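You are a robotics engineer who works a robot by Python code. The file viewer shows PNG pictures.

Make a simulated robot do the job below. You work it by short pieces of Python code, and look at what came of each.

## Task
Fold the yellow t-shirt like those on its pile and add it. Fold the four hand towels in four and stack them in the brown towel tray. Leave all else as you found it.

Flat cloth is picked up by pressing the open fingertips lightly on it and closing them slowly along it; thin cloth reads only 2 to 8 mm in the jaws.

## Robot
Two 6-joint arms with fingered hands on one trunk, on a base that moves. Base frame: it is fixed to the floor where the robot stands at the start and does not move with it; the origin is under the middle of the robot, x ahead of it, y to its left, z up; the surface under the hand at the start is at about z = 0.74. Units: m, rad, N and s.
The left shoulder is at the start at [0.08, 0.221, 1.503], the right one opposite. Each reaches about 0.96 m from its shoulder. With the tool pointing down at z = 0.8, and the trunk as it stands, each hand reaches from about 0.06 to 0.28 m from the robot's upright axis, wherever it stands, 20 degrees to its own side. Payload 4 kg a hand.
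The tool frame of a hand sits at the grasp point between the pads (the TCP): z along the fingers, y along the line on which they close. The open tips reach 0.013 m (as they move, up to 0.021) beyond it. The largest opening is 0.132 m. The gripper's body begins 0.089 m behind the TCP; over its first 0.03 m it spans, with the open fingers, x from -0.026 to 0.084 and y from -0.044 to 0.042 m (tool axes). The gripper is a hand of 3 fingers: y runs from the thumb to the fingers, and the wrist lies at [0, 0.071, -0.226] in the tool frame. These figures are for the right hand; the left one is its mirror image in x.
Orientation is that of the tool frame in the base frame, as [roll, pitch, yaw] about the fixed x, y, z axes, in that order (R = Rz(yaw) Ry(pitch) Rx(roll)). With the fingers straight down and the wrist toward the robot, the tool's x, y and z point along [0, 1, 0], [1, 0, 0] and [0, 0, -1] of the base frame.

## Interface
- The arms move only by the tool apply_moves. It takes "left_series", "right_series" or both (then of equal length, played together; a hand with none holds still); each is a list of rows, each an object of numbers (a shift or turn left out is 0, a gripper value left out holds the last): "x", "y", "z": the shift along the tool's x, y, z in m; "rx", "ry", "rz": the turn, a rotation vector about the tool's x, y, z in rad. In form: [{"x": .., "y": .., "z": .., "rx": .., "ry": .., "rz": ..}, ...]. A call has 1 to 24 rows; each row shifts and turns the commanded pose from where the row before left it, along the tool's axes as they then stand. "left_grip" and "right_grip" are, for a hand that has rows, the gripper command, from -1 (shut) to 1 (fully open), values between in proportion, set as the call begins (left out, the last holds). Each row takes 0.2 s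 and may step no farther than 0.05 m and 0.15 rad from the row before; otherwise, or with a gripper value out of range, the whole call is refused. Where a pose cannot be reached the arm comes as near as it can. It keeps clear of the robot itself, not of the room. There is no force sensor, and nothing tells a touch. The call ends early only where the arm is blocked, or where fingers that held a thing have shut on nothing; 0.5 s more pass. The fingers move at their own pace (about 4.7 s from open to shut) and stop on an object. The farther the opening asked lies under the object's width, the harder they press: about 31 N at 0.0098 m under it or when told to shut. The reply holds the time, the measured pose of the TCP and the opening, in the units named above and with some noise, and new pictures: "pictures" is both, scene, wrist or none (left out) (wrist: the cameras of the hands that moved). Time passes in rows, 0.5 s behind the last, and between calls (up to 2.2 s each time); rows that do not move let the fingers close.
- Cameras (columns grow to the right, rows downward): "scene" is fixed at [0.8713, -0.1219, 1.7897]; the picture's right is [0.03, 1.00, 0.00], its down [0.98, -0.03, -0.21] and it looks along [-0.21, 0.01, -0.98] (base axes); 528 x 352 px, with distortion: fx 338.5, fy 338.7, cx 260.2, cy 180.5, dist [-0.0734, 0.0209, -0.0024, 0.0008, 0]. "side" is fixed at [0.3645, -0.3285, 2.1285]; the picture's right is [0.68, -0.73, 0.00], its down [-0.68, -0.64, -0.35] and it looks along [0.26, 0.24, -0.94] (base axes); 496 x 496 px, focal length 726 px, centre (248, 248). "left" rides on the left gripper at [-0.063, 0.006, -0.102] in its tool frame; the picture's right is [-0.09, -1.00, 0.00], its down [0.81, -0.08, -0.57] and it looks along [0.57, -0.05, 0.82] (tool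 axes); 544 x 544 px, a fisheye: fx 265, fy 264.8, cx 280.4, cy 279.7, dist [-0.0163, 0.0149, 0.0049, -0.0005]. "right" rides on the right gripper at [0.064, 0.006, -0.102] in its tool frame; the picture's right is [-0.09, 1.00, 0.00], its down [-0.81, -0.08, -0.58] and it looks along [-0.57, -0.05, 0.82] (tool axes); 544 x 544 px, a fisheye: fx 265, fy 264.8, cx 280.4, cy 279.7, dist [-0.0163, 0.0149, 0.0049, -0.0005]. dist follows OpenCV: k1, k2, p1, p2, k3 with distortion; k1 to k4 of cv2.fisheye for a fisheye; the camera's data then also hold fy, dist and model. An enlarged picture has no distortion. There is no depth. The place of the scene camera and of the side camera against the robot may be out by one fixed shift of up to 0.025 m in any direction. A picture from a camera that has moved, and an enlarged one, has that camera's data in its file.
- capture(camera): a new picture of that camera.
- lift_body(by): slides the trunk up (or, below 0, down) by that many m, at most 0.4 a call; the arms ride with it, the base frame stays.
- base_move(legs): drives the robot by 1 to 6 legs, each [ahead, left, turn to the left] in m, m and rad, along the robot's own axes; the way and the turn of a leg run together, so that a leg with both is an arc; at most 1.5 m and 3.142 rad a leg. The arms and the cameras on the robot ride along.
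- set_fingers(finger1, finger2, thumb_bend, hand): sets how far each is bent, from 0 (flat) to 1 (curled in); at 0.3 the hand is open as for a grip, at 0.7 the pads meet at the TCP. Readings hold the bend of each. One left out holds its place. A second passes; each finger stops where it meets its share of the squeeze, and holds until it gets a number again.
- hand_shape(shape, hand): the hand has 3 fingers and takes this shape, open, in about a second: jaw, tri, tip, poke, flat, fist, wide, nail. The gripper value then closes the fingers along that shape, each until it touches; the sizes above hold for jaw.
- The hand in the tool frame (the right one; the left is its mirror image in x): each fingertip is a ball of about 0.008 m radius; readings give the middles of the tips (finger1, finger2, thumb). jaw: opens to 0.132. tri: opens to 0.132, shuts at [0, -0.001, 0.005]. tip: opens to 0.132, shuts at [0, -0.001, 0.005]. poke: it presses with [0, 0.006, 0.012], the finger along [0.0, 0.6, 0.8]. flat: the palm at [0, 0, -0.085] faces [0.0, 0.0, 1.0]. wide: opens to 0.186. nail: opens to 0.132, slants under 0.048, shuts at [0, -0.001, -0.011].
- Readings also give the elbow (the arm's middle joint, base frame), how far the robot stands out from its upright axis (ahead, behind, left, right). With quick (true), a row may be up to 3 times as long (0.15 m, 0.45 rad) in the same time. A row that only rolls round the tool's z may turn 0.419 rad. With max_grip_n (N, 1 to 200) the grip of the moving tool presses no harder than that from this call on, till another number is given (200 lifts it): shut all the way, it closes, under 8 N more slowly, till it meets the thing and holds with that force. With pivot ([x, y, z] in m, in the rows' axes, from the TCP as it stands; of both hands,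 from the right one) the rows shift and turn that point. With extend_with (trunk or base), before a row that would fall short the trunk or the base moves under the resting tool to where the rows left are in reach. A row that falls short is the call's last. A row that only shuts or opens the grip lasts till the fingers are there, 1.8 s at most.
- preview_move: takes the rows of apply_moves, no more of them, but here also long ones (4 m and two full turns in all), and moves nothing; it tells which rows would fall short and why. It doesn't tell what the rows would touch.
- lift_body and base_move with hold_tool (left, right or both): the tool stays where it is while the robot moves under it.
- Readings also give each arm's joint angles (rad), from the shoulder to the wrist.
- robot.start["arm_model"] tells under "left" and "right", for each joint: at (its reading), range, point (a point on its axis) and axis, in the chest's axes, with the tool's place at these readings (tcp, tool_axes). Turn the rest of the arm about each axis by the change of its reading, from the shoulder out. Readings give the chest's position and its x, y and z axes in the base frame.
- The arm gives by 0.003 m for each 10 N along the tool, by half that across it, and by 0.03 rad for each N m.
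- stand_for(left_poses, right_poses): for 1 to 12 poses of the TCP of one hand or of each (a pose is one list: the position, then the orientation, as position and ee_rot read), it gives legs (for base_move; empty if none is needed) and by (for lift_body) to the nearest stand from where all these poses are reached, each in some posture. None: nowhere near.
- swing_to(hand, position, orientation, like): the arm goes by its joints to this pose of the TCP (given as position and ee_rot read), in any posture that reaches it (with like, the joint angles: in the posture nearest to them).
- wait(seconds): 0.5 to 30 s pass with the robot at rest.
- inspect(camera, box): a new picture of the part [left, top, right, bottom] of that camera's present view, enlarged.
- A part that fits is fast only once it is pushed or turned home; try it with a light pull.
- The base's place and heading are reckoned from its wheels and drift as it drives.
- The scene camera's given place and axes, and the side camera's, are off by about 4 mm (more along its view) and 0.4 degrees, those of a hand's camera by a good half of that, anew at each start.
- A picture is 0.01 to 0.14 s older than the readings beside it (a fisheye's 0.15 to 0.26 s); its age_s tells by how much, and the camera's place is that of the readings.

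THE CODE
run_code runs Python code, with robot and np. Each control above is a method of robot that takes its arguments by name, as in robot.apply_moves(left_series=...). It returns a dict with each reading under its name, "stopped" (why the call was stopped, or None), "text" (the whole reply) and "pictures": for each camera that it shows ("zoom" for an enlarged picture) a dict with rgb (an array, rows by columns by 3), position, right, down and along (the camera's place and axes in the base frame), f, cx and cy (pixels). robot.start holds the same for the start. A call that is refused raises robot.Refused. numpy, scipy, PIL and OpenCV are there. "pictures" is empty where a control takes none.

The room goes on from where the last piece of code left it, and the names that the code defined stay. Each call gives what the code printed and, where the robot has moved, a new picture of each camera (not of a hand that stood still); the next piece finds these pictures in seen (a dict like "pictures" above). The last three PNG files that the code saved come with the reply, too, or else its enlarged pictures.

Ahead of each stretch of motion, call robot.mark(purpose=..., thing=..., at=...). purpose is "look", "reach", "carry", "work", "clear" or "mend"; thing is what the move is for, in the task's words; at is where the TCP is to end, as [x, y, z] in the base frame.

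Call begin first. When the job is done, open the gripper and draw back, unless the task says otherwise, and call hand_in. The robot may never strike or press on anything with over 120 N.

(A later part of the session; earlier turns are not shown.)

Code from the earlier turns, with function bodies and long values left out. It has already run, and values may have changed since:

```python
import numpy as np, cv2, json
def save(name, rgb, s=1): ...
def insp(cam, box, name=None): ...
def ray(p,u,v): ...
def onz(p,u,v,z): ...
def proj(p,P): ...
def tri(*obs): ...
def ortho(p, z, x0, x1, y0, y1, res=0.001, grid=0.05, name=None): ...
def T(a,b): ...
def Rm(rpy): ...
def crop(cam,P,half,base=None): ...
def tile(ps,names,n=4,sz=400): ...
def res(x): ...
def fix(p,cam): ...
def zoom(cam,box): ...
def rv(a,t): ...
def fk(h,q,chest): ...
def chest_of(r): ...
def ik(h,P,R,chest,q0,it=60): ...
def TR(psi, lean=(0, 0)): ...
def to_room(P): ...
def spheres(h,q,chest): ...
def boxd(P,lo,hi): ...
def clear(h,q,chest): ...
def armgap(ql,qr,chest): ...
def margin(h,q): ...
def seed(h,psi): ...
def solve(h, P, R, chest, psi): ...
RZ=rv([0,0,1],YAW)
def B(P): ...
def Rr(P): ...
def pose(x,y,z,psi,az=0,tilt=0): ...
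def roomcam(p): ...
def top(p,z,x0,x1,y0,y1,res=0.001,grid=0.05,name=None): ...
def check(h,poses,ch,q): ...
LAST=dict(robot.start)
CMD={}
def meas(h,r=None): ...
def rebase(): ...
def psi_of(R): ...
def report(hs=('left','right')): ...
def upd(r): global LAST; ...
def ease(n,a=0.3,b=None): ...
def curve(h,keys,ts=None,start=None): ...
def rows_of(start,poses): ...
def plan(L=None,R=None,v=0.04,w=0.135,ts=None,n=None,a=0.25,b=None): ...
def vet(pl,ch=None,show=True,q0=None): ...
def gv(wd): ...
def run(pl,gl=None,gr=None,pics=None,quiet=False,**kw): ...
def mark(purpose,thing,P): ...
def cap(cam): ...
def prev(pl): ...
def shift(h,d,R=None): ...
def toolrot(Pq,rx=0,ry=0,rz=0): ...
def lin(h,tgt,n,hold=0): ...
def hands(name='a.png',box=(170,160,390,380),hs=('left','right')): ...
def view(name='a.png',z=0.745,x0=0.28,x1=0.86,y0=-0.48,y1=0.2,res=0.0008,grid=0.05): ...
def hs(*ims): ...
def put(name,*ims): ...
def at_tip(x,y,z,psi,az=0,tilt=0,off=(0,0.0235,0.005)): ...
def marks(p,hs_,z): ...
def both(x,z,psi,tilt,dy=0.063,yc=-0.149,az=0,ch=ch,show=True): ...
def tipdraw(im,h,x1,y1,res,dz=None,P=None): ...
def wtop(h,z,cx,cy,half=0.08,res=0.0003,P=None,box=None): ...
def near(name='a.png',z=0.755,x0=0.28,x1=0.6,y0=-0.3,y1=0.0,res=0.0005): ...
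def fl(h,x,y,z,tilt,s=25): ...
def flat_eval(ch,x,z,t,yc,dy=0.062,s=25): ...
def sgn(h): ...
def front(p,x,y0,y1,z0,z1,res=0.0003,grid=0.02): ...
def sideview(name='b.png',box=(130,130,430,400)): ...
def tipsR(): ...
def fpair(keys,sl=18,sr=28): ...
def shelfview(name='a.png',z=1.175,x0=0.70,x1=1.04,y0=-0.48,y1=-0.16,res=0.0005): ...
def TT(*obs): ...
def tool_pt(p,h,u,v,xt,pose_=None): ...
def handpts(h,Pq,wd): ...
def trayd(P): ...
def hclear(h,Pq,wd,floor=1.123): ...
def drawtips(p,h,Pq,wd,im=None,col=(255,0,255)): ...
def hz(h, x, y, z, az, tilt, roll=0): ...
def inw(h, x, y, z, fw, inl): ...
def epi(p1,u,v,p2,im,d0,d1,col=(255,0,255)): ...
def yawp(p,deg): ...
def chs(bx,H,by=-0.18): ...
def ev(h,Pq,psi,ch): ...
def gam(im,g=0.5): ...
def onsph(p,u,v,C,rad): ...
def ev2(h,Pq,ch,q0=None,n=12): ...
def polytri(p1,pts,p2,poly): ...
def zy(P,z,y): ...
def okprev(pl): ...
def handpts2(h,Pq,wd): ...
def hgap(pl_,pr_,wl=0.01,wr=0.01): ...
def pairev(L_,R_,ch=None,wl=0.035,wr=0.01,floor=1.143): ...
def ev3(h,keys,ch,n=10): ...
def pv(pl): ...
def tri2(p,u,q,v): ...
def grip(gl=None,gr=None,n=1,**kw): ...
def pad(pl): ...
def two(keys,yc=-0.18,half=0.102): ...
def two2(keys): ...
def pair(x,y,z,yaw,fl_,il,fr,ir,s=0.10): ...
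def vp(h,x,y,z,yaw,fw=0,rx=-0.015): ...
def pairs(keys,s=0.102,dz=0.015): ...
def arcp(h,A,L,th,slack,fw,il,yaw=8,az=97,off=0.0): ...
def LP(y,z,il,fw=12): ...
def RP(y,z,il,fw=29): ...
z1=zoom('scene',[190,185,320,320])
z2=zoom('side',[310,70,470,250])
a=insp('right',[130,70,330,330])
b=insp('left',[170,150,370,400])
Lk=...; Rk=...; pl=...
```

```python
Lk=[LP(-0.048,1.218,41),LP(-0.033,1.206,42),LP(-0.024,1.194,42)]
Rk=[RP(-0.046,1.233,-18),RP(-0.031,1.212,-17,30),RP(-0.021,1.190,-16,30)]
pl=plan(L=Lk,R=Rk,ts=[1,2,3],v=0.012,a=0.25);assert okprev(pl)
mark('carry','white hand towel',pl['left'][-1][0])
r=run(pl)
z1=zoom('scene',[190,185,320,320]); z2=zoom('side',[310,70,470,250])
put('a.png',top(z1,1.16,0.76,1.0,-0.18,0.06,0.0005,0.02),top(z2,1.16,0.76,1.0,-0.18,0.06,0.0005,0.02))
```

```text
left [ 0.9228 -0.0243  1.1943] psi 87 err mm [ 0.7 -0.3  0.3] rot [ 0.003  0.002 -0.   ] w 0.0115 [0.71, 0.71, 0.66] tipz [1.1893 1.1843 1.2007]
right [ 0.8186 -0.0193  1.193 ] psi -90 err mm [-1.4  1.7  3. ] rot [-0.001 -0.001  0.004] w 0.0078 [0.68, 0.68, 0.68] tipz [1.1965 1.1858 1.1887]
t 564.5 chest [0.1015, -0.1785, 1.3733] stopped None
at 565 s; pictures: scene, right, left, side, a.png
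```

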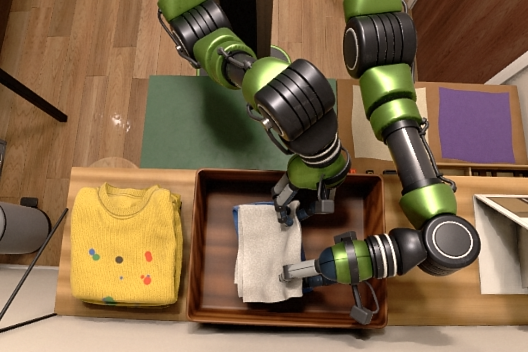

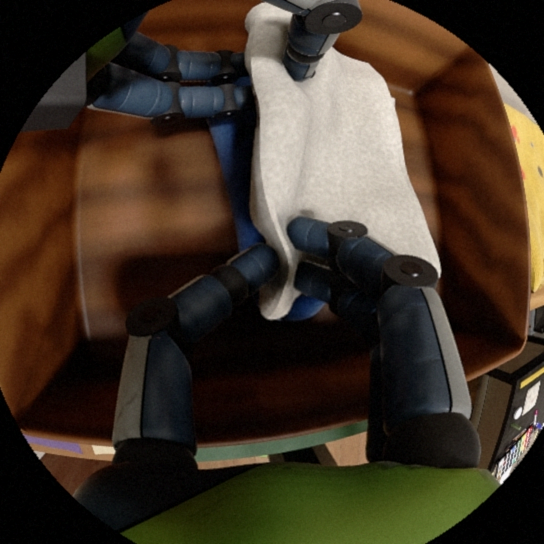

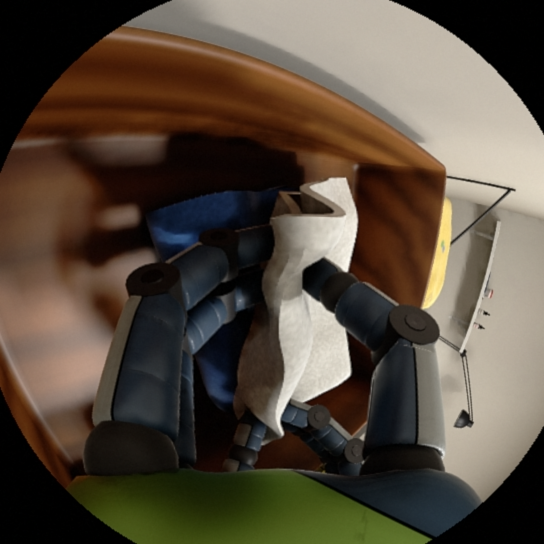

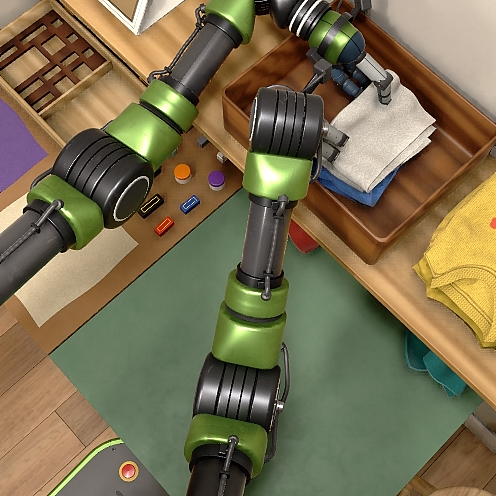

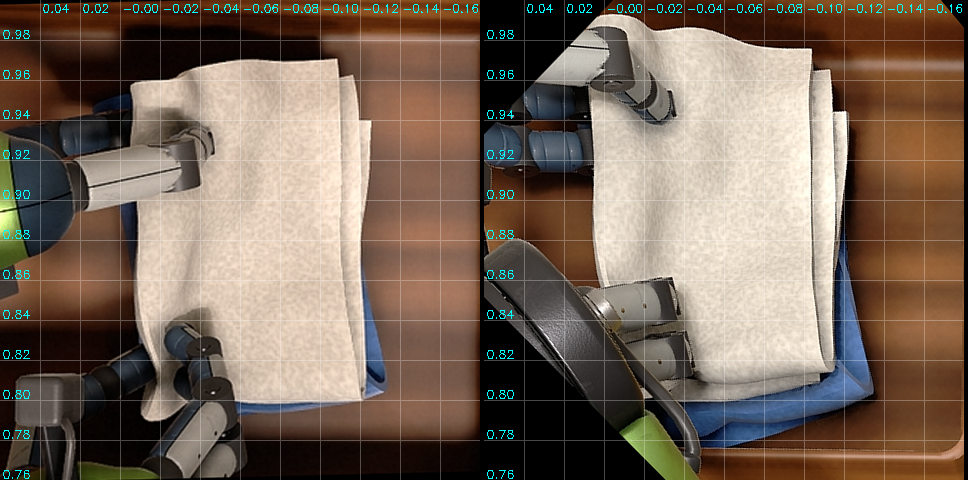

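```python
Lk=[LP(-0.019,1.196,42),LP(0.008,1.212,42),LP(0.03,1.26,44),LP(0.035,1.31,48)]
Rk=[RP(-0.018,1.191,-16,30),RP(-0.002,1.212,-14,30),RP(-0.005,1.26,-6,28),yawp(inw('right',0.80,-0.06,1.32,24,14),6)]
p2=plan(L=Lk,R=Rk,ts=[1,2.2,3.4,4.6],v=0.025,a=0.3)
pl={h:[CMD[h]]*2+p2[h] for h in p2};vet(pl);assert okprev(pl)
print(min(hclear('left',p,0.036)['tray'] for p in pl['left']),min(hclear('right',p,0.034)['tray'] for p in pl['right']),min(hgap(a_,b_,0.036,0.034) for a_,b_ in zip(pl['left'],pl['right'])))
mark('clear','white hand towel',pl['left'][-1][0])
r=run(pl,gl=0.036,gr=0.034)
z1=zoom('scene',[200,185,330,320]); z2=zoom('side',[300,60,460,240])
put('a.png',top(z1,1.165,0.76,1.0,-0.18,0.06,0.0005,0.02),top(z2,1.165,0.76,1.0,-0.18,0.06,0.0005,0.02))
```

```text
left N 17 maxerr 0.000@14 margin 0.31@16 clear 0.015 trayF @0 q [ 0.22  1.43  0.4   1.57 -1.7   1.62]
right N 17 maxerr 0.000@8 margin 0.22@16 clear 0.013 trayF @0 q [-0.3   1.1   1.46  0.84 -1.79  2.14]
armgap 0.033@3
0.0239 0.0203 0.032
left [0.9148 0.0352 1.3101] psi 85 err mm [-0.1  0.2  0.1] rot [ 0.002 -0.004  0.002] w 0.0361 [0.59, 0.59, 0.59] tipz [1.2892 1.2852 1.326 ]
right [ 0.7988 -0.0588  1.3225] psi -78 err mm [-1.2  1.2  2.5] rot [-0.004 -0.002  0.001] w 0.0335 [0.6, 0.6, 0.59] tipz [1.3169 1.3078 1.3253]
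t 569.8 chest [0.1018, -0.1786, 1.3733] stopped None
at 570 s; pictures: scene, right, left, side, a.png
```

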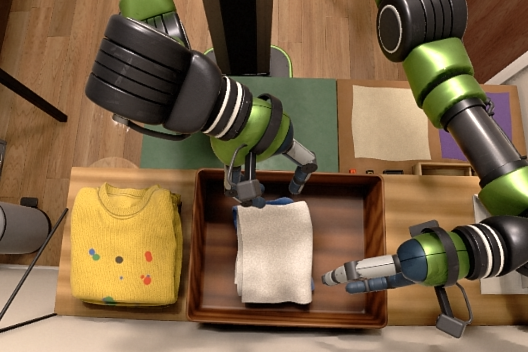

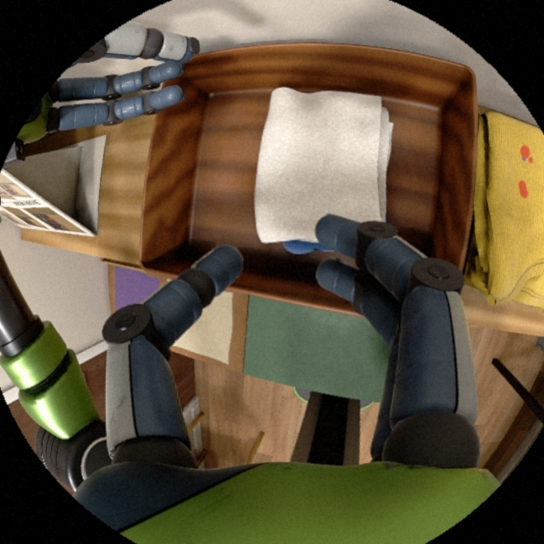

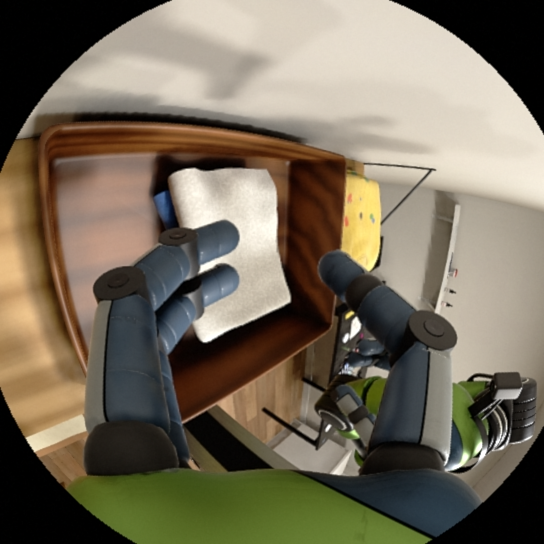

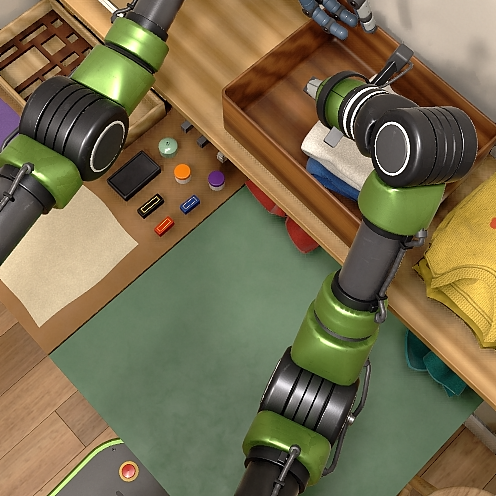

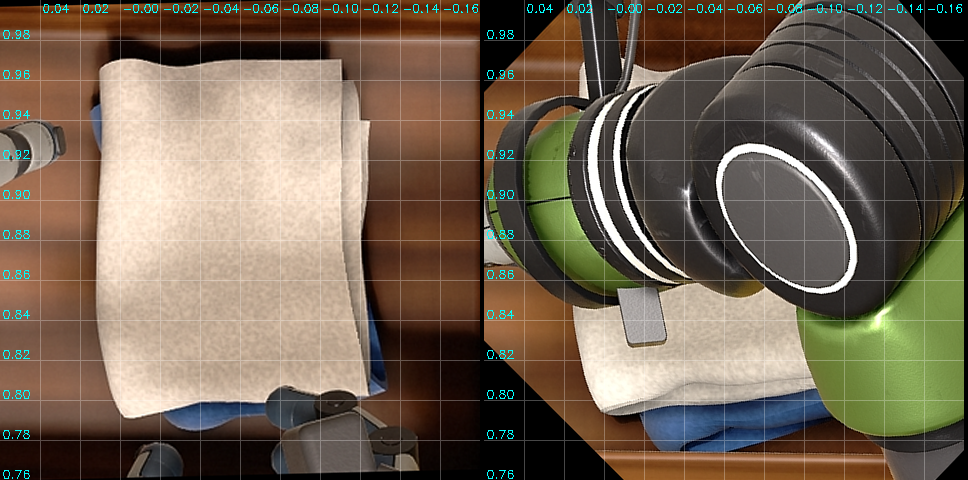

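```python
GT=zy([0.799,-0.321,0.772],[0.78,0.33,-0.53],[0.63,-0.45,0.62])
preT=(GT[0]-0.06*GT[1][:,2],GT[1]);print(np.round(Rr(preT[0]),3))
Rk=[inw('right',0.71,-0.14,1.325,30,28),inw('right',0.635,-0.25,1.22,45,35),hz('right',0.625,-0.33,1.0,30,65,0),(GT[0]-0.13*GT[1][:,2],GT[1]),preT]
Lk=[inw('left',0.80,0.03,1.335,20,48),inw('left',0.66,0.01,1.29,35,48),inw('left',0.61,-0.02,1.12,55,45),hz('left',0.595,-0.05,0.99,-45,88,-10),hz('left',0.60,-0.07,0.95,-48,95,0)]
pl=plan(L=Lk,R=Rk,ts=[1,2.1,3.6,5,5.7],v=0.046,w=0.145,a=0.2,b=0.25);Q=vet(pl);print(pv(pl))
print(min(hclear('left',p,0.04)['tray'] for p in pl['left']),min(hclear('right',p,0.034)['tray'] for p in pl['right']))
```

```text
[ 0.752 -0.341  0.804]
left N 29 maxerr 0.000@26 margin 0.16@16 clear 0.037 wall @0 q [ 0.22 -0.09  1.58  1.62 -1.82 -0.12]
right N 29 maxerr 0.000@26 margin 0.20@11 clear 0.059 table @28 q [ 0.19  0.13  1.44  0.61 -1.45 -0.08]
armgap 0.135@0
ok
0.0646 0.0748
at 570 s; pictures: scene, side
```

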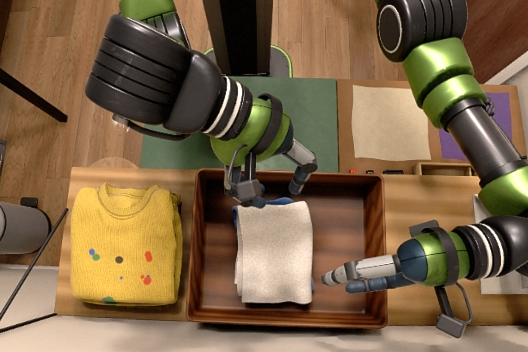

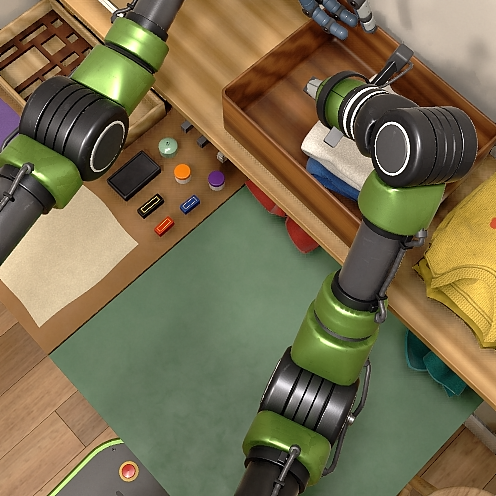

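```python
mark('reach','teal hand towel',preT[0])
r=run(pl,gl=0.045,gr=0.036)
a=insp('right',[150,100,430,380]);z2=zoom('side',[390,315,490,415]);b=insp('left',[200,200,400,400])
put('a.png',gam(a['rgb'],0.6),gam(z2['rgb'],0.6));put('b.png',gam(b['rgb'],0.6))
```

```text
left [ 0.6005 -0.0709  0.9501] psi 42 err mm [ 0.5 -0.9  0.1] rot [-0.003 -0.002  0.005] w 0.0438 [0.56, 0.56, 0.57] tipz [0.9625 0.9387 0.9499]
right [ 0.7517 -0.3404  0.8066] psi -36 err mm [-0.5  0.5  2.8] rot [-0.     0.001  0.003] w 0.0356 [0.59, 0.59, 0.59] tipz [0.8272 0.8139 0.7872]
t 577.8 chest [0.0984, -0.1802, 1.3733] stopped None
at 578 s; pictures: scene, right, left, side, a.png, b.png
```

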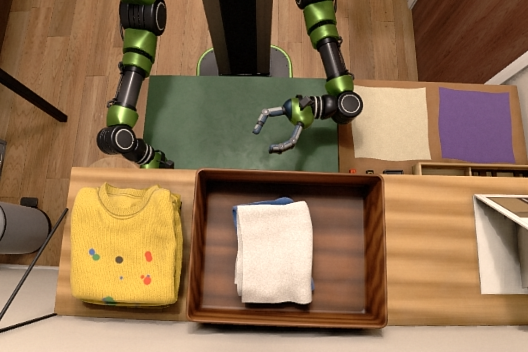

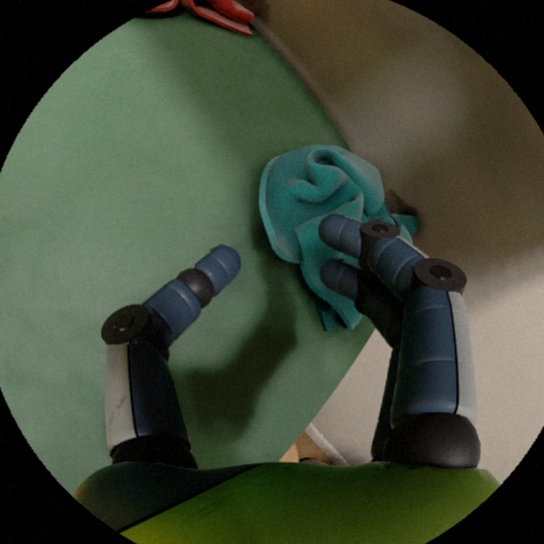

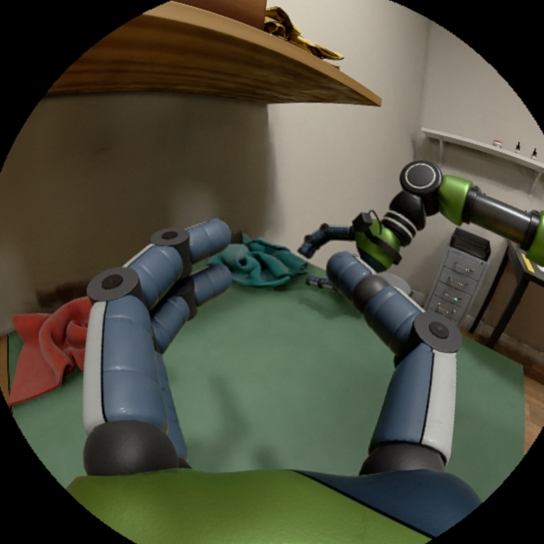

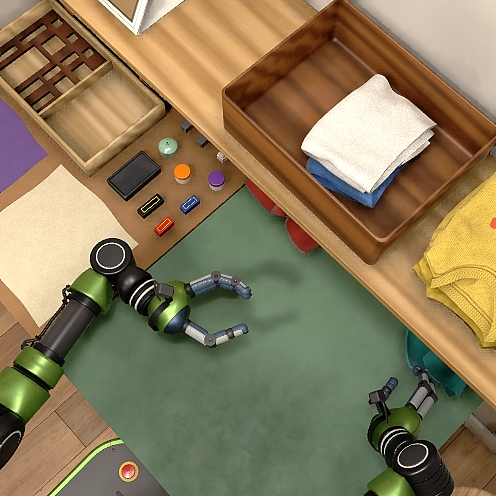

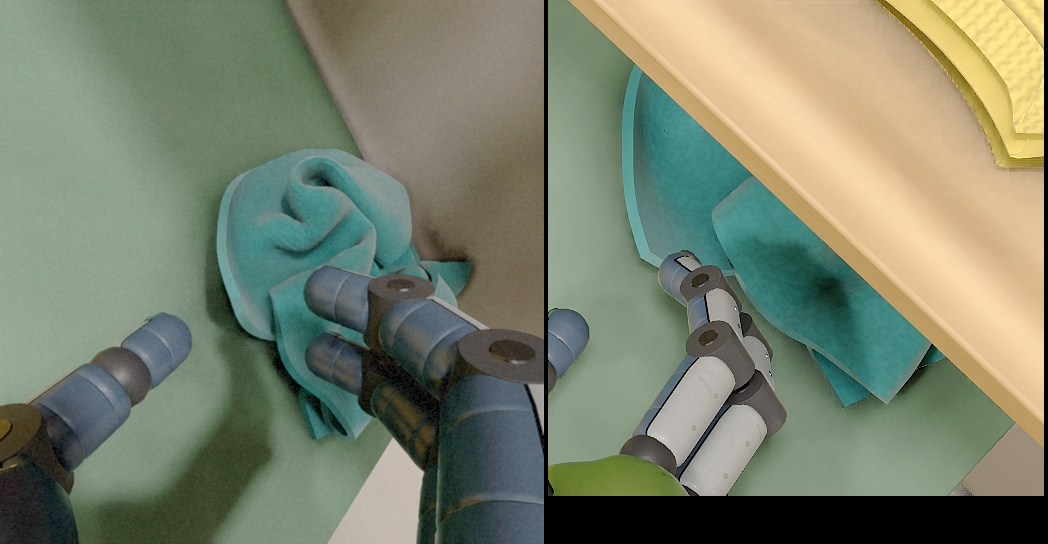

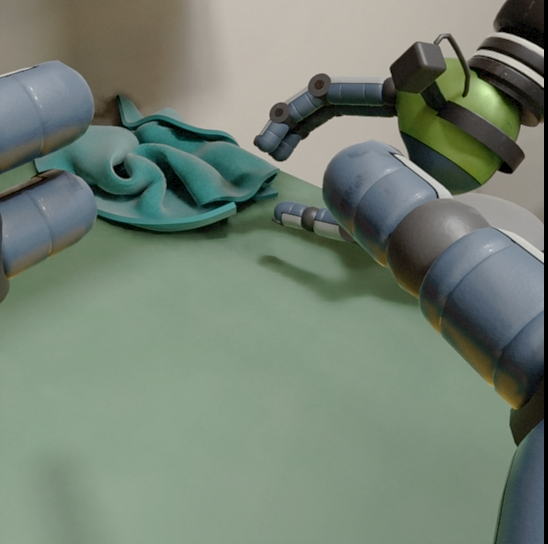

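```python
a2=insp('right',[245,190,345,300]);b2=insp('left',[255,250,335,310])
print(tri2(z2,(97,258),a,(246,333)),tri2(z2,(97,258),b,(235,207)))
ia=drawtips(a2,'right',GT,0.034,im=gam(a2['rgb'],0.6).copy());ib=drawtips(b2,'right',GT,0.034,im=gam(b2['rgb'],0.6).copy())
put('a.png',ia,ib)
put('b.png',drawtips(z2,'right',GT,0.034,im=gam(z2['rgb'],0.6).copy()))
print(hclear('right',GT,0.034,floor=0.743))
```

```text
(array([ 0.7828, -0.3356,  0.7718]), np.float64(0.013302394483376853)) (array([ 0.7856, -0.3294,  0.7675]), np.float64(0.0005945698239383233))
{'tray': 0.0972, 'floor': 0.0025}
at 578 s; pictures: a.png, b.png
```

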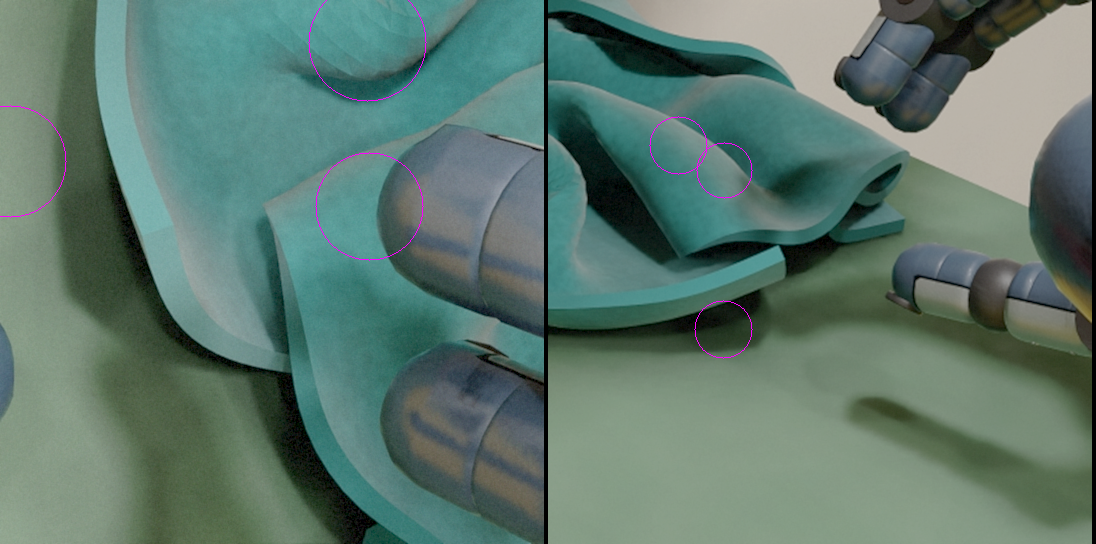

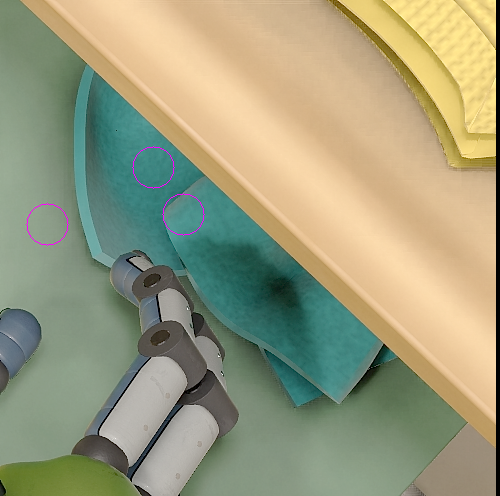

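```python
C1,e=tri2(a2,(157,232),b2,(234,258));print('C1',np.round(C1,4),e,tri2(a2,(157,232),z2,(99,257)))
K,e=tri2(a2,(268,205),z2,(165,213));print('lobe',np.round(K,4),e,tri2(a2,(268,205),b2,(134,254)))
print(polytri(z2,[(86,200),(82,140)],a2,[(157,232),(135,180),(115,110),(110,40),(112,0)]))
print(polytri(a2,[(190,315),(235,350),(285,362)],z2,[(99,257),(115,266),(150,272),(185,273)]))
P,R=GT
for nm,X in[('C1',C1),('lobe',K)]:print(nm,np.round(R.T@(B(X)-P),4))
```

```text
C1 [ 0.7853 -0.3273  0.7706] 0.0034923653402724915 (array([ 0.7848, -0.3282,  0.7739]), np.float64(0.002438655290392999))
lobe [ 0.8199 -0.3345  0.7589] 0.0024125909481507433 (array([ 0.826 , -0.3339,  0.751 ]), np.float64(0.0026679878212614227))
(86, 200) [ 0.8019 -0.3117  0.7592] 0.0 [120. 128.]
(82, 140) [ 0.8211 -0.295   0.7499] 0.0 [111.  15.]
[[ 0.8019 -0.3117  0.7592]
 [ 0.8211 -0.295   0.7499]]
(190, 315) [ 0.7931 -0.3397  0.7604] 0.0001 [127. 268.]
(235, 350) [ 0.8028 -0.3492  0.7535] 0.0 [159. 272.]
(285, 362) [ 0.8076 -0.3551  0.7566] 0.0001 [181. 273.]
[[ 0.7931 -0.3397  0.7604]
 [ 0.8028 -0.3492  0.7535]
 [ 0.8076 -0.3551  0.7566]]
C1 [-0.0064 -0.0066 -0.012 ]
lobe [-0.0179  0.011   0.0188]
at 578 s; pictures: none, as the robot has not moved
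```

```python
for zt,yt in[([0.50,0.12,-0.86],[0.84,-0.25,0.48]),([0.56,0.15,-0.81],[0.78,-0.3,0.52])]:
    G=zy([0.7995,-0.3275,0.765],zt,yt)
    pre=(G[0]+B([-0.03,-0.004,0.028])-B([0,0,0]),G[1])
    pl=plan(R=[pre,G],v=0.02,a=0.3,b=0.4);vet(pl);print(pv(pl),hclear('right',G,0.028,floor=0.743))
    P,R=G
    for nm,X in[('C1',C1),('lobe',K)]:print(nm,np.round(R.T@(B(X)-P),4))
G=zy([0.7995,-0.3275,0.765],[0.50,0.12,-0.86],[0.84,-0.25,0.48])
put('a.png',drawtips(a2,'right',G,0.028,im=gam(a2['rgb'],0.6).copy()),drawtips(b2,'right',G,0.028,im=gam(b2['rgb'],0.6).copy()))
put('b.png',drawtips(z2,'right',G,0.028,im=gam(z2['rgb'],0.6).copy()))
```

```text
right N 9 maxerr 0.000@0 margin 0.24@5 clear 0.029 shelf @5 q [ 0.02  0.52  0.94  0.26 -1.62  0.16]
armgap 0.267@8
ok {'tray': 0.0663, 'floor': -0.0004}
C1 [-0.0007 -0.0096 -0.0118]
lobe [-0.0049  0.0163  0.0146]
right N 8 maxerr 0.000@0 margin 0.31@4 clear 0.040 shelf @4 q [ 0.04  0.46  1.02  0.32 -1.57  0.15]
armgap 0.269@3
ok {'tray': 0.0712, 'floor': -0.0012}
C1 [-0.0005 -0.0087 -0.0125]
lobe [-0.005   0.0156  0.0154]
at 578 s; pictures: scene, side, a.png, b.png
```

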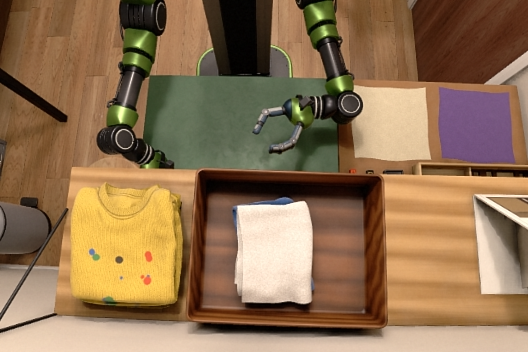

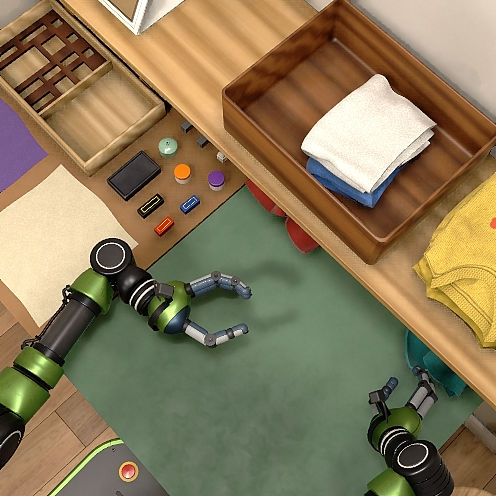

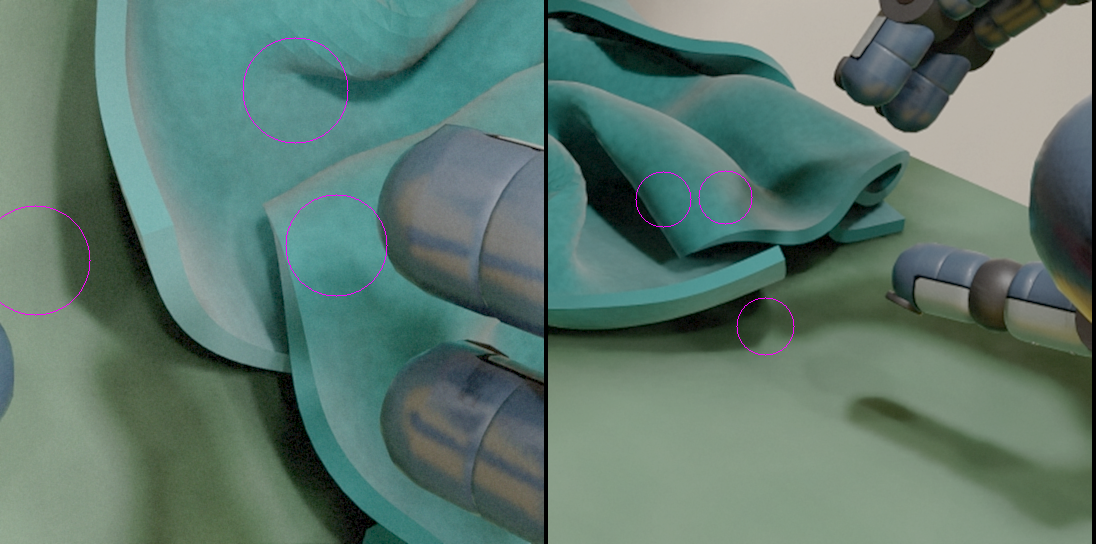

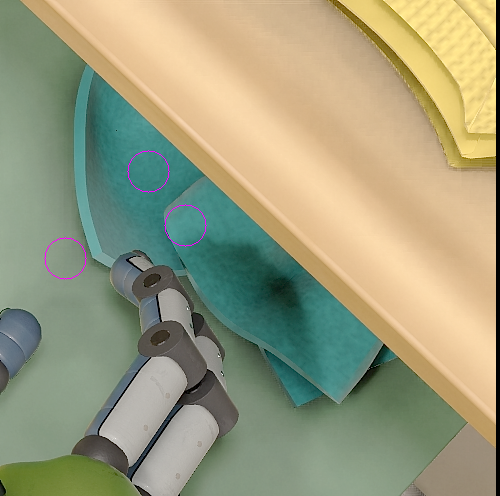

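```python
G=zy([0.7995,-0.3265,0.7635],[0.53,0.13,-0.84],[0.82,-0.25,0.5])
pre=(G[0]+B([-0.03,-0.004,0.028])-B([0,0,0]),G[1])
pl=plan(R=[pre,G],v=0.02,a=0.3,b=0.4);assert okprev(pl)
mark('reach','teal hand towel',G[0])
r=run(pl,gr=0.026)
a2=insp('right',[210,190,360,340]);b2=insp('left',[255,250,335,310])
put('a.png',gam(a2['rgb'],0.55),gam(b2['rgb'],0.55))
```

```text
right [ 0.7997 -0.3249  0.7664] psi -17 err mm [0.2 1.6 2.9] rot [ 0.001 -0.003  0.002] w 0.0264 [0.62, 0.62, 0.62] tipz [0.7746 0.7697 0.7515]
t 580.2 chest [0.0991, -0.18, 1.3733] stopped None
at 580 s; pictures: scene, right, side, a.png
```

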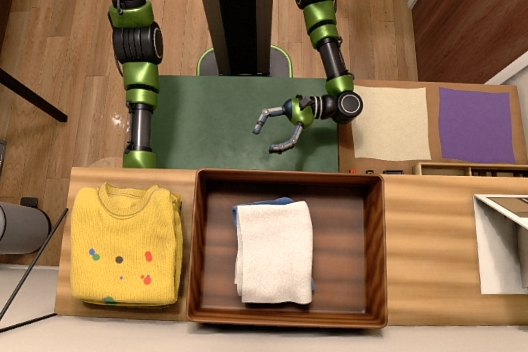

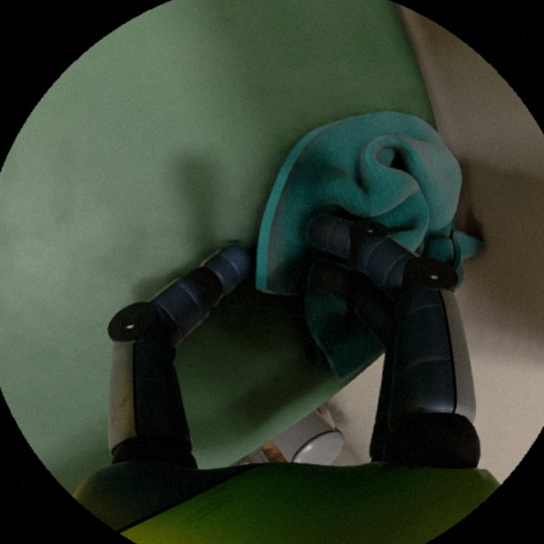

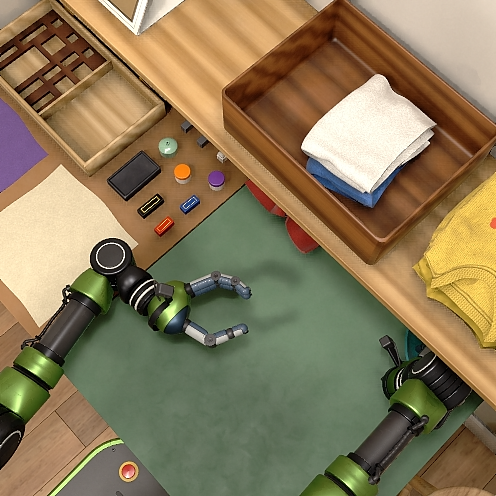

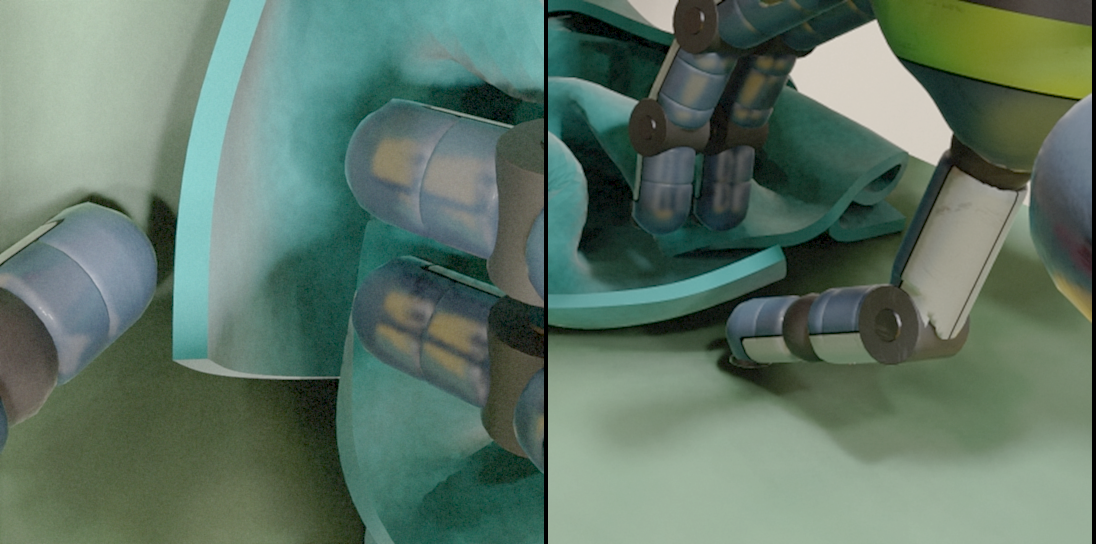

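```python
r=grip(gr=0.0)
a2=insp('right',[210,190,360,340]);b2=insp('left',[255,250,335,310])
put('a.png',gam(a2['rgb'],0.55),gam(b2['rgb'],0.55))
```

```text
right [ 0.7998 -0.3252  0.7661] psi -17 err mm [0.3 1.3 2.6] rot [ 0.001 -0.003  0.002] w 0.0 [0.72, 0.71, 0.7] tipz [0.7651 0.7601 0.7596]
t 582.0 chest [0.0991, -0.18, 1.3733] stopped None
at 582 s; pictures: scene, right, side, a.png
```

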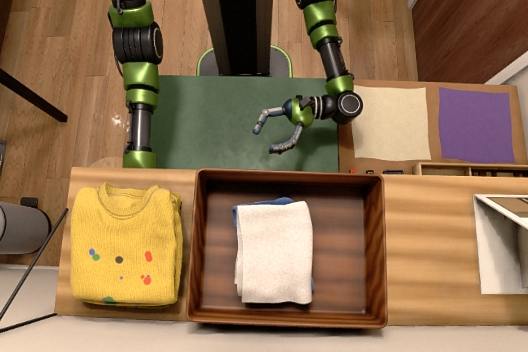

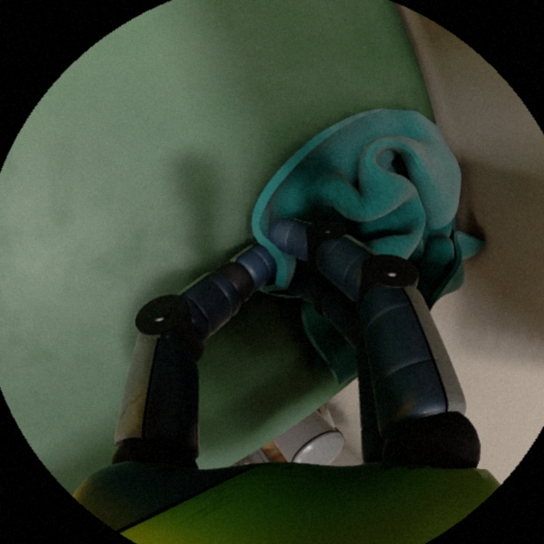

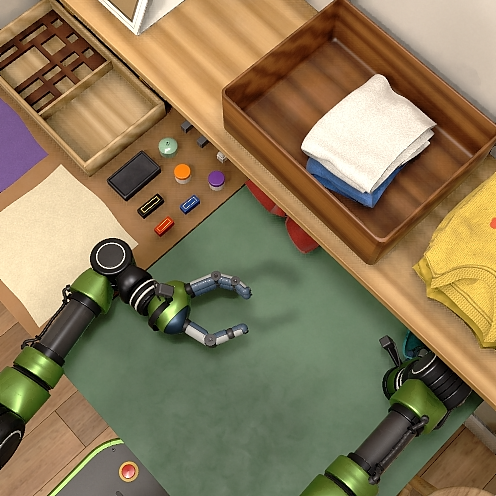

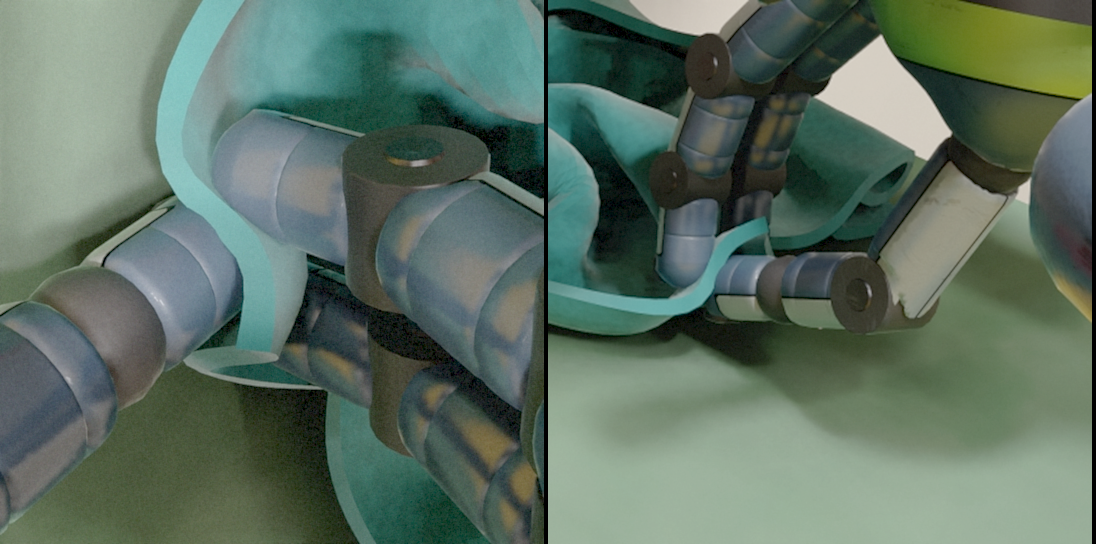

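```python
Rk=[zy([0.745,-0.305,0.80],[0.53,0.15,-0.83],[0.78,-0.35,0.45]),hz('right',0.645,-0.27,0.88,25,42,-22),hz('right',0.62,-0.255,1.02,25,55,-5),hz('right',0.645,-0.25,1.18,25,66,3)]
pl=plan(R=Rk,v=0.034,a=0.2,b=0.45);vet(pl);print(pv(pl));assert okprev(pl)
mark('carry','teal hand towel',Rk[-1][0])
r=run(pl)
```

```text
right N 26 maxerr 0.000@21 margin 0.10@25 clear 0.038 shelf @4 q [ 0.09  0.09  2.46  1.12 -1.62  1.34]
armgap 0.188@11
ok
right [ 0.6448 -0.2487  1.1823] psi -66 err mm [-0.2  1.3  2.3] rot [ 0.002 -0.002  0.004] w 0.0 [0.72, 0.71, 0.7] tipz [1.1911 1.1684 1.1808]
t 588.5 chest [0.0982, -0.18, 1.3733] stopped None
at 589 s; pictures: scene, right, side
```

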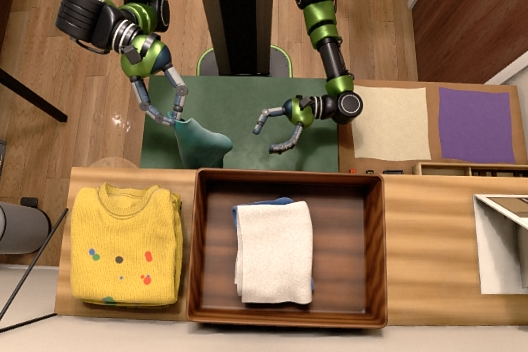

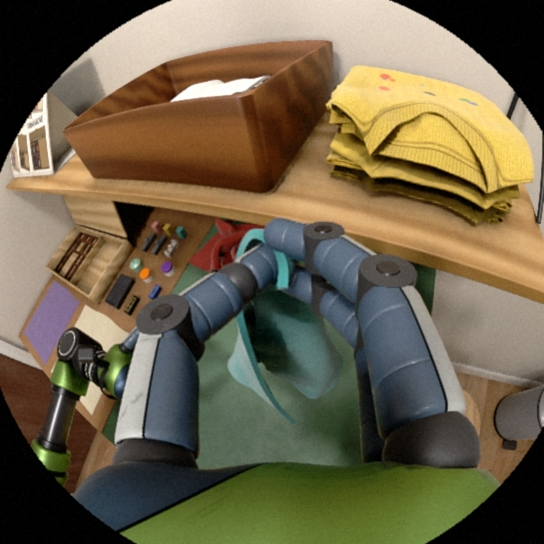

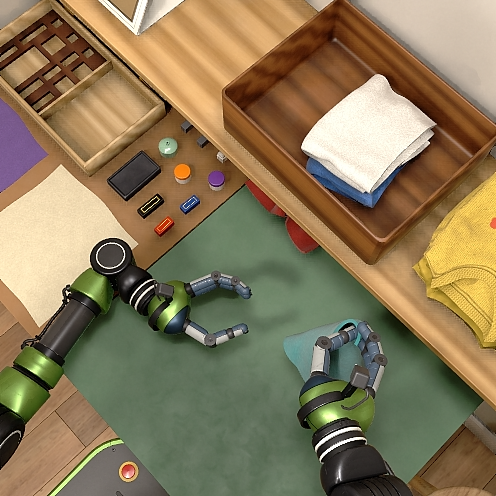

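```python
a=insp('right',[190,220,400,440]);b=cap('left');z2=zoom('side',[270,300,390,420]);z1=zoom('scene',[160,100,250,175])
put('a.png',gam(a['rgb'],0.6),gam(b['rgb'],0.7));put('b.png',gam(z1['rgb'],0.6),gam(z2['rgb'],0.7))
```

```text
at 592 s; pictures: a.png, b.png
```

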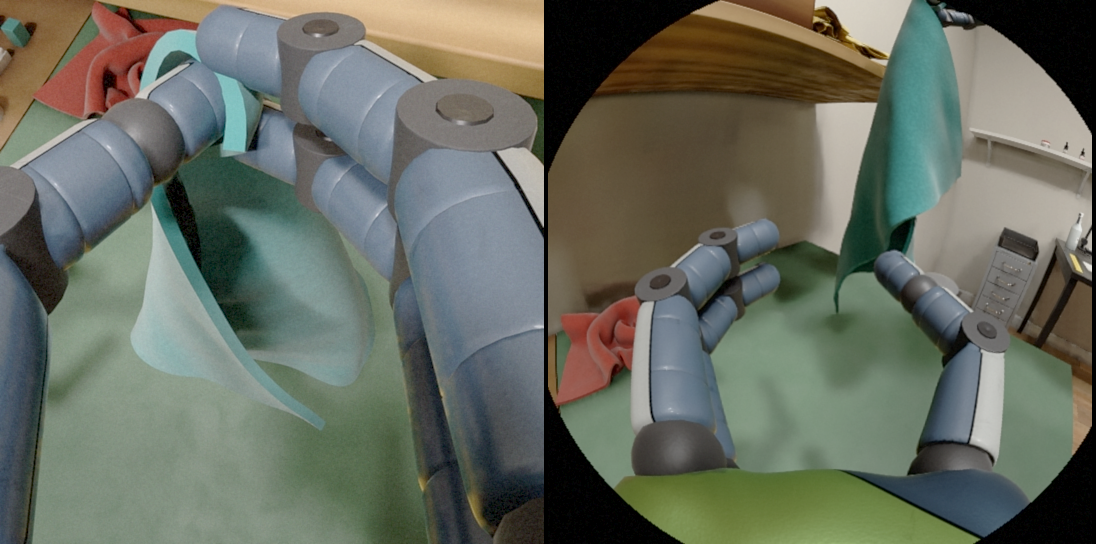

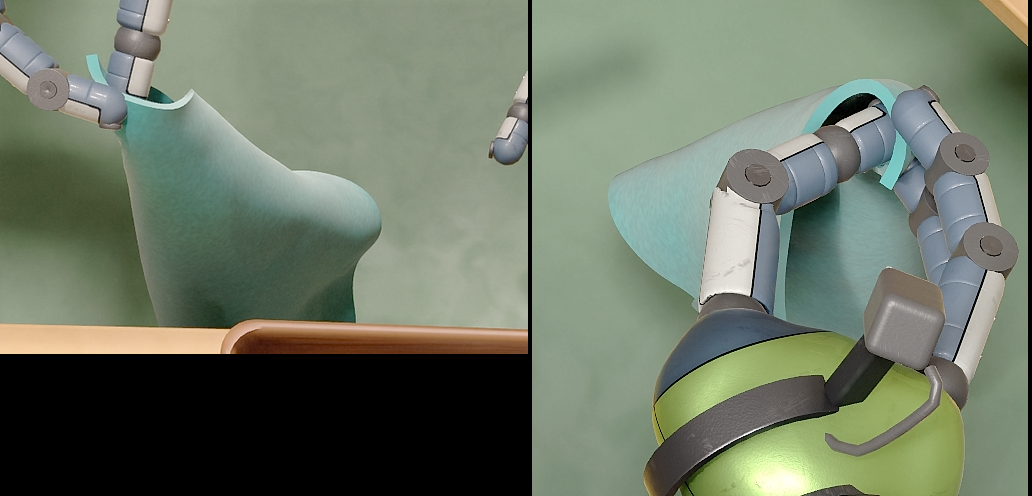

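```python
XB,e=tri2(a,(322,428),b,(412,176));print(np.round(XB,3),e,np.linalg.norm(XB-np.array([0.645,-0.249,1.182])))
print(polytri(b,[(395,195),(370,213),(350,225)],a,[(322,428),(280,410),(240,392),(205,378),(165,375),(140,360),(131,335)]))
g=np.array([0.645,-0.249]);d=XB[:2]-g
for az in(-20,-32):
    t=np.radians(az-25);Rm=np.array([[np.cos(t),-np.sin(t)],[np.sin(t),np.cos(t)]])
    Rn=hz('right',0.665,-0.215,1.185,az,66,3);Bn=np.array([0.665,-0.215])+Rm@d;print(az,np.round(Bn,3),ev3('right',[Rn],chest_of(LAST),n=8))
    for laz in(-15,-25):
        G=hz('left',Bn[0]+0.016,Bn[1],XB[2]+0.012,laz,106,0);pre=(G[0]-0.055*G[1][:,2],G[1])
        pl=plan(L=[pre],R=[Rn],a=0.5);vet(pl);print(pv(pl))
```

```text
[ 0.602 -0.285  0.992] 0.005982156190057489 0.19803143768584955
(395, 195) [ 0.5941 -0.1956  0.9771] 0.0 [155. 369.]
(370, 213) [ 0.6034 -0.1722  0.9616] 0.0001 [133. 340.]
(350, 225) [ 0.6098 -0.1638  0.9496] 0.0037 [131. 335.]
[[ 0.5941 -0.1956  0.9771]
 [ 0.6034 -0.1722  0.9616]
 [ 0.6098 -0.1638  0.9496]]
-20 [ 0.609 -0.21 ] e0.000 m0.15 (path 0.03) c0.099 q[ 2.42 -0.23 -1.29  2.02]
left N 12 maxerr 0.000@11 margin 0.20@0 clear 0.118 table @7 q [-0.58 -0.34  1.79  2.21 -0.56 -0.8 ]
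right N 12 maxerr 0.000@0 margin 0.03@5 clear 0.099 trayF @11 q [-0.57  0.14  2.42 -0.23 -1.29  2.02]
armgap 0.099@11
ok
left N 12 maxerr 0.000@1 margin 0.20@0 clear 0.117 table @10 q [-0.38 -0.32  1.77  1.95 -0.88 -0.53]
right N 12 maxerr 0.000@0 margin 0.03@5 clear 0.099 trayF @11 q [-0.57  0.14  2.42 -0.23 -1.29  2.02]
armgap 0.126@11
ok
-32 [ 0.611 -0.199] e0.000 m0.25 (path 0.02) c0.090 q[ 2.32 -0.54 -1.33  2.2 ]
left N 14 maxerr 0.000@1 margin 0.20@0 clear 0.118 table @8 q [-0.53 -0.35  1.79  2.17 -0.6  -0.76]
right N 14 maxerr 0.000@0 margin 0.02@5 clear 0.090 trayF @13 q [-0.67  0.21  2.32 -0.54 -1.33  2.2 ]
armgap 0.082@13
ok
left N 14 maxerr 0.000@1 margin 0.20@0 clear 0.117 table @12 q [-0.34 -0.32  1.77  1.94 -0.92 -0.51]
right N 14 maxerr 0.000@0 margin 0.02@5 clear 0.090 trayF @13 q [-0.67  0.21  2.32 -0.54 -1.33  2.2 ]
armgap 0.109@13
ok
at 595 s; pictures: scene, side
```

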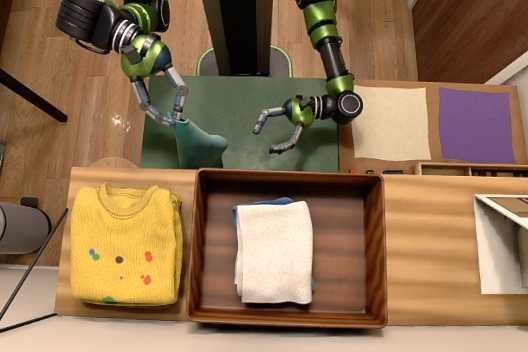

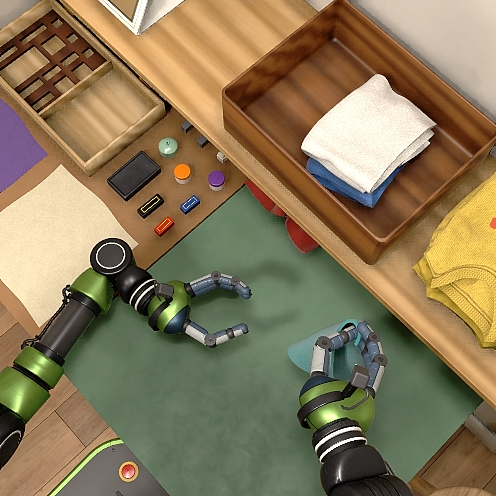

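```python
ch=chest_of(LAST)
for y in(-0.215,-0.17):
  for az,tilt,roll in[(-35,66,3),(-45,66,3),(-55,66,3),(-35,55,25),(-45,55,25)]:
    Rn=hz('right',0.665,y,1.185,az,tilt,roll);mid=hz('right',0.675,(y-0.25)/2,1.183,(az+25)/2,66,3+roll/2);th=-(RZ.T@Rn[1])[:,1]
    pl=plan(R=[mid,Rn]);print(y,az,tilt,roll,'thumb az %d'%np.degrees(np.arctan2(th[1],th[0])),ev3('right',[mid,Rn],ch,n=6),pv(pl)[:70])
for az,tilt,roll in[(-10,106,0),(0,108,10),(-20,120,40),(-15,118,25),(-25,126,60)]:
    G=hz('left',0.625,-0.18,1.005,az,tilt,roll);pre=(G[0]-0.05*G[1][:,2],G[1]);th=-(RZ.T@G[1])[:,1]
    print(az,tilt,roll,'thumb',np.round(th,2),ev3('left',[pre],ch,n=6),pv(plan(L=[pre,G]))[:70])
```

```text
-0.215 -35 66 3 thumb az 53 e0.000 m0.27 (path 0.06) c0.087 q[ 2.29 -0.6  -1.34  2.24] ok
-0.215 -45 66 3 thumb az 43 e0.000 m0.38 (path 0.05) c0.078 q[ 2.18 -0.8  -1.4   2.37] ok
-0.215 -55 66 3 thumb az 33 e0.000 m0.51 (path 0.04) c0.068 q[ 2.06 -0.97 -1.46  2.48] ok
-0.215 -35 55 25 thumb az 40 e0.000 m0.29 (path 0.06) c0.079 q[ 2.28 -0.7  -1.34  2.65] ok
-0.215 -45 55 25 thumb az 30 e0.000 m0.24 (path 0.05) c0.072 q[ 2.17 -0.9  -1.4   2.76] ok
-0.17 -35 66 3 thumb az 53 e0.000 m0.38 (path 0.06) c0.087 q[ 2.19 -0.69 -1.34  2.3 ] ok
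-0.17 -45 66 3 thumb az 43 e0.000 m0.49 (path 0.06) c0.078 q[ 2.07 -0.87 -1.4   2.43] ok
-0.17 -55 66 3 thumb az 33 e0.000 m0.45 (path 0.05) c0.068 q[ 1.94 -1.03 -1.48  2.55] ok
-0.17 -35 55 25 thumb az 40 e0.000 m0.29 (path 0.06) c0.079 q[ 2.18 -0.78 -1.34  2.71] ok
-0.17 -45 55 25 thumb az 30 e0.000 m0.17 (path 0.05) c0.072 q[ 2.06 -0.97 -1.41  2.83] ok
-10 106 0 thumb [-0.17 -0.98 -0.  ] e0.000 m0.56 (path 0.36) c0.123 q[ 1.81  2.3  -0.51 -0.89] ok
0 108 10 thumb [ 0.05 -0.98 -0.17] e0.127 m0.00 (path 0.00) c0.127 q[ 1.77  2.86 -0.27 -2.02] left hand would fall short: row 9 (row 9: joint 4 at its end (1 is at 
-20 120 40 thumb [ 0.04 -0.83 -0.56] e0.000 m0.82 (path 0.36) c0.097 q[ 1.72  1.95 -0.52 -1.26] ok
-15 118 25 thumb [-0.04 -0.93 -0.37] e0.000 m0.70 (path 0.36) c0.095 q[ 1.7   2.16 -0.55 -1.24] ok
-25 126 60 thumb [ 0.25 -0.67 -0.7 ] e0.000 m0.82 (path 0.37) c0.084 q[ 1.65  2.05 -0.45 -1.68] ok
at 595 s; pictures: scene, side
```

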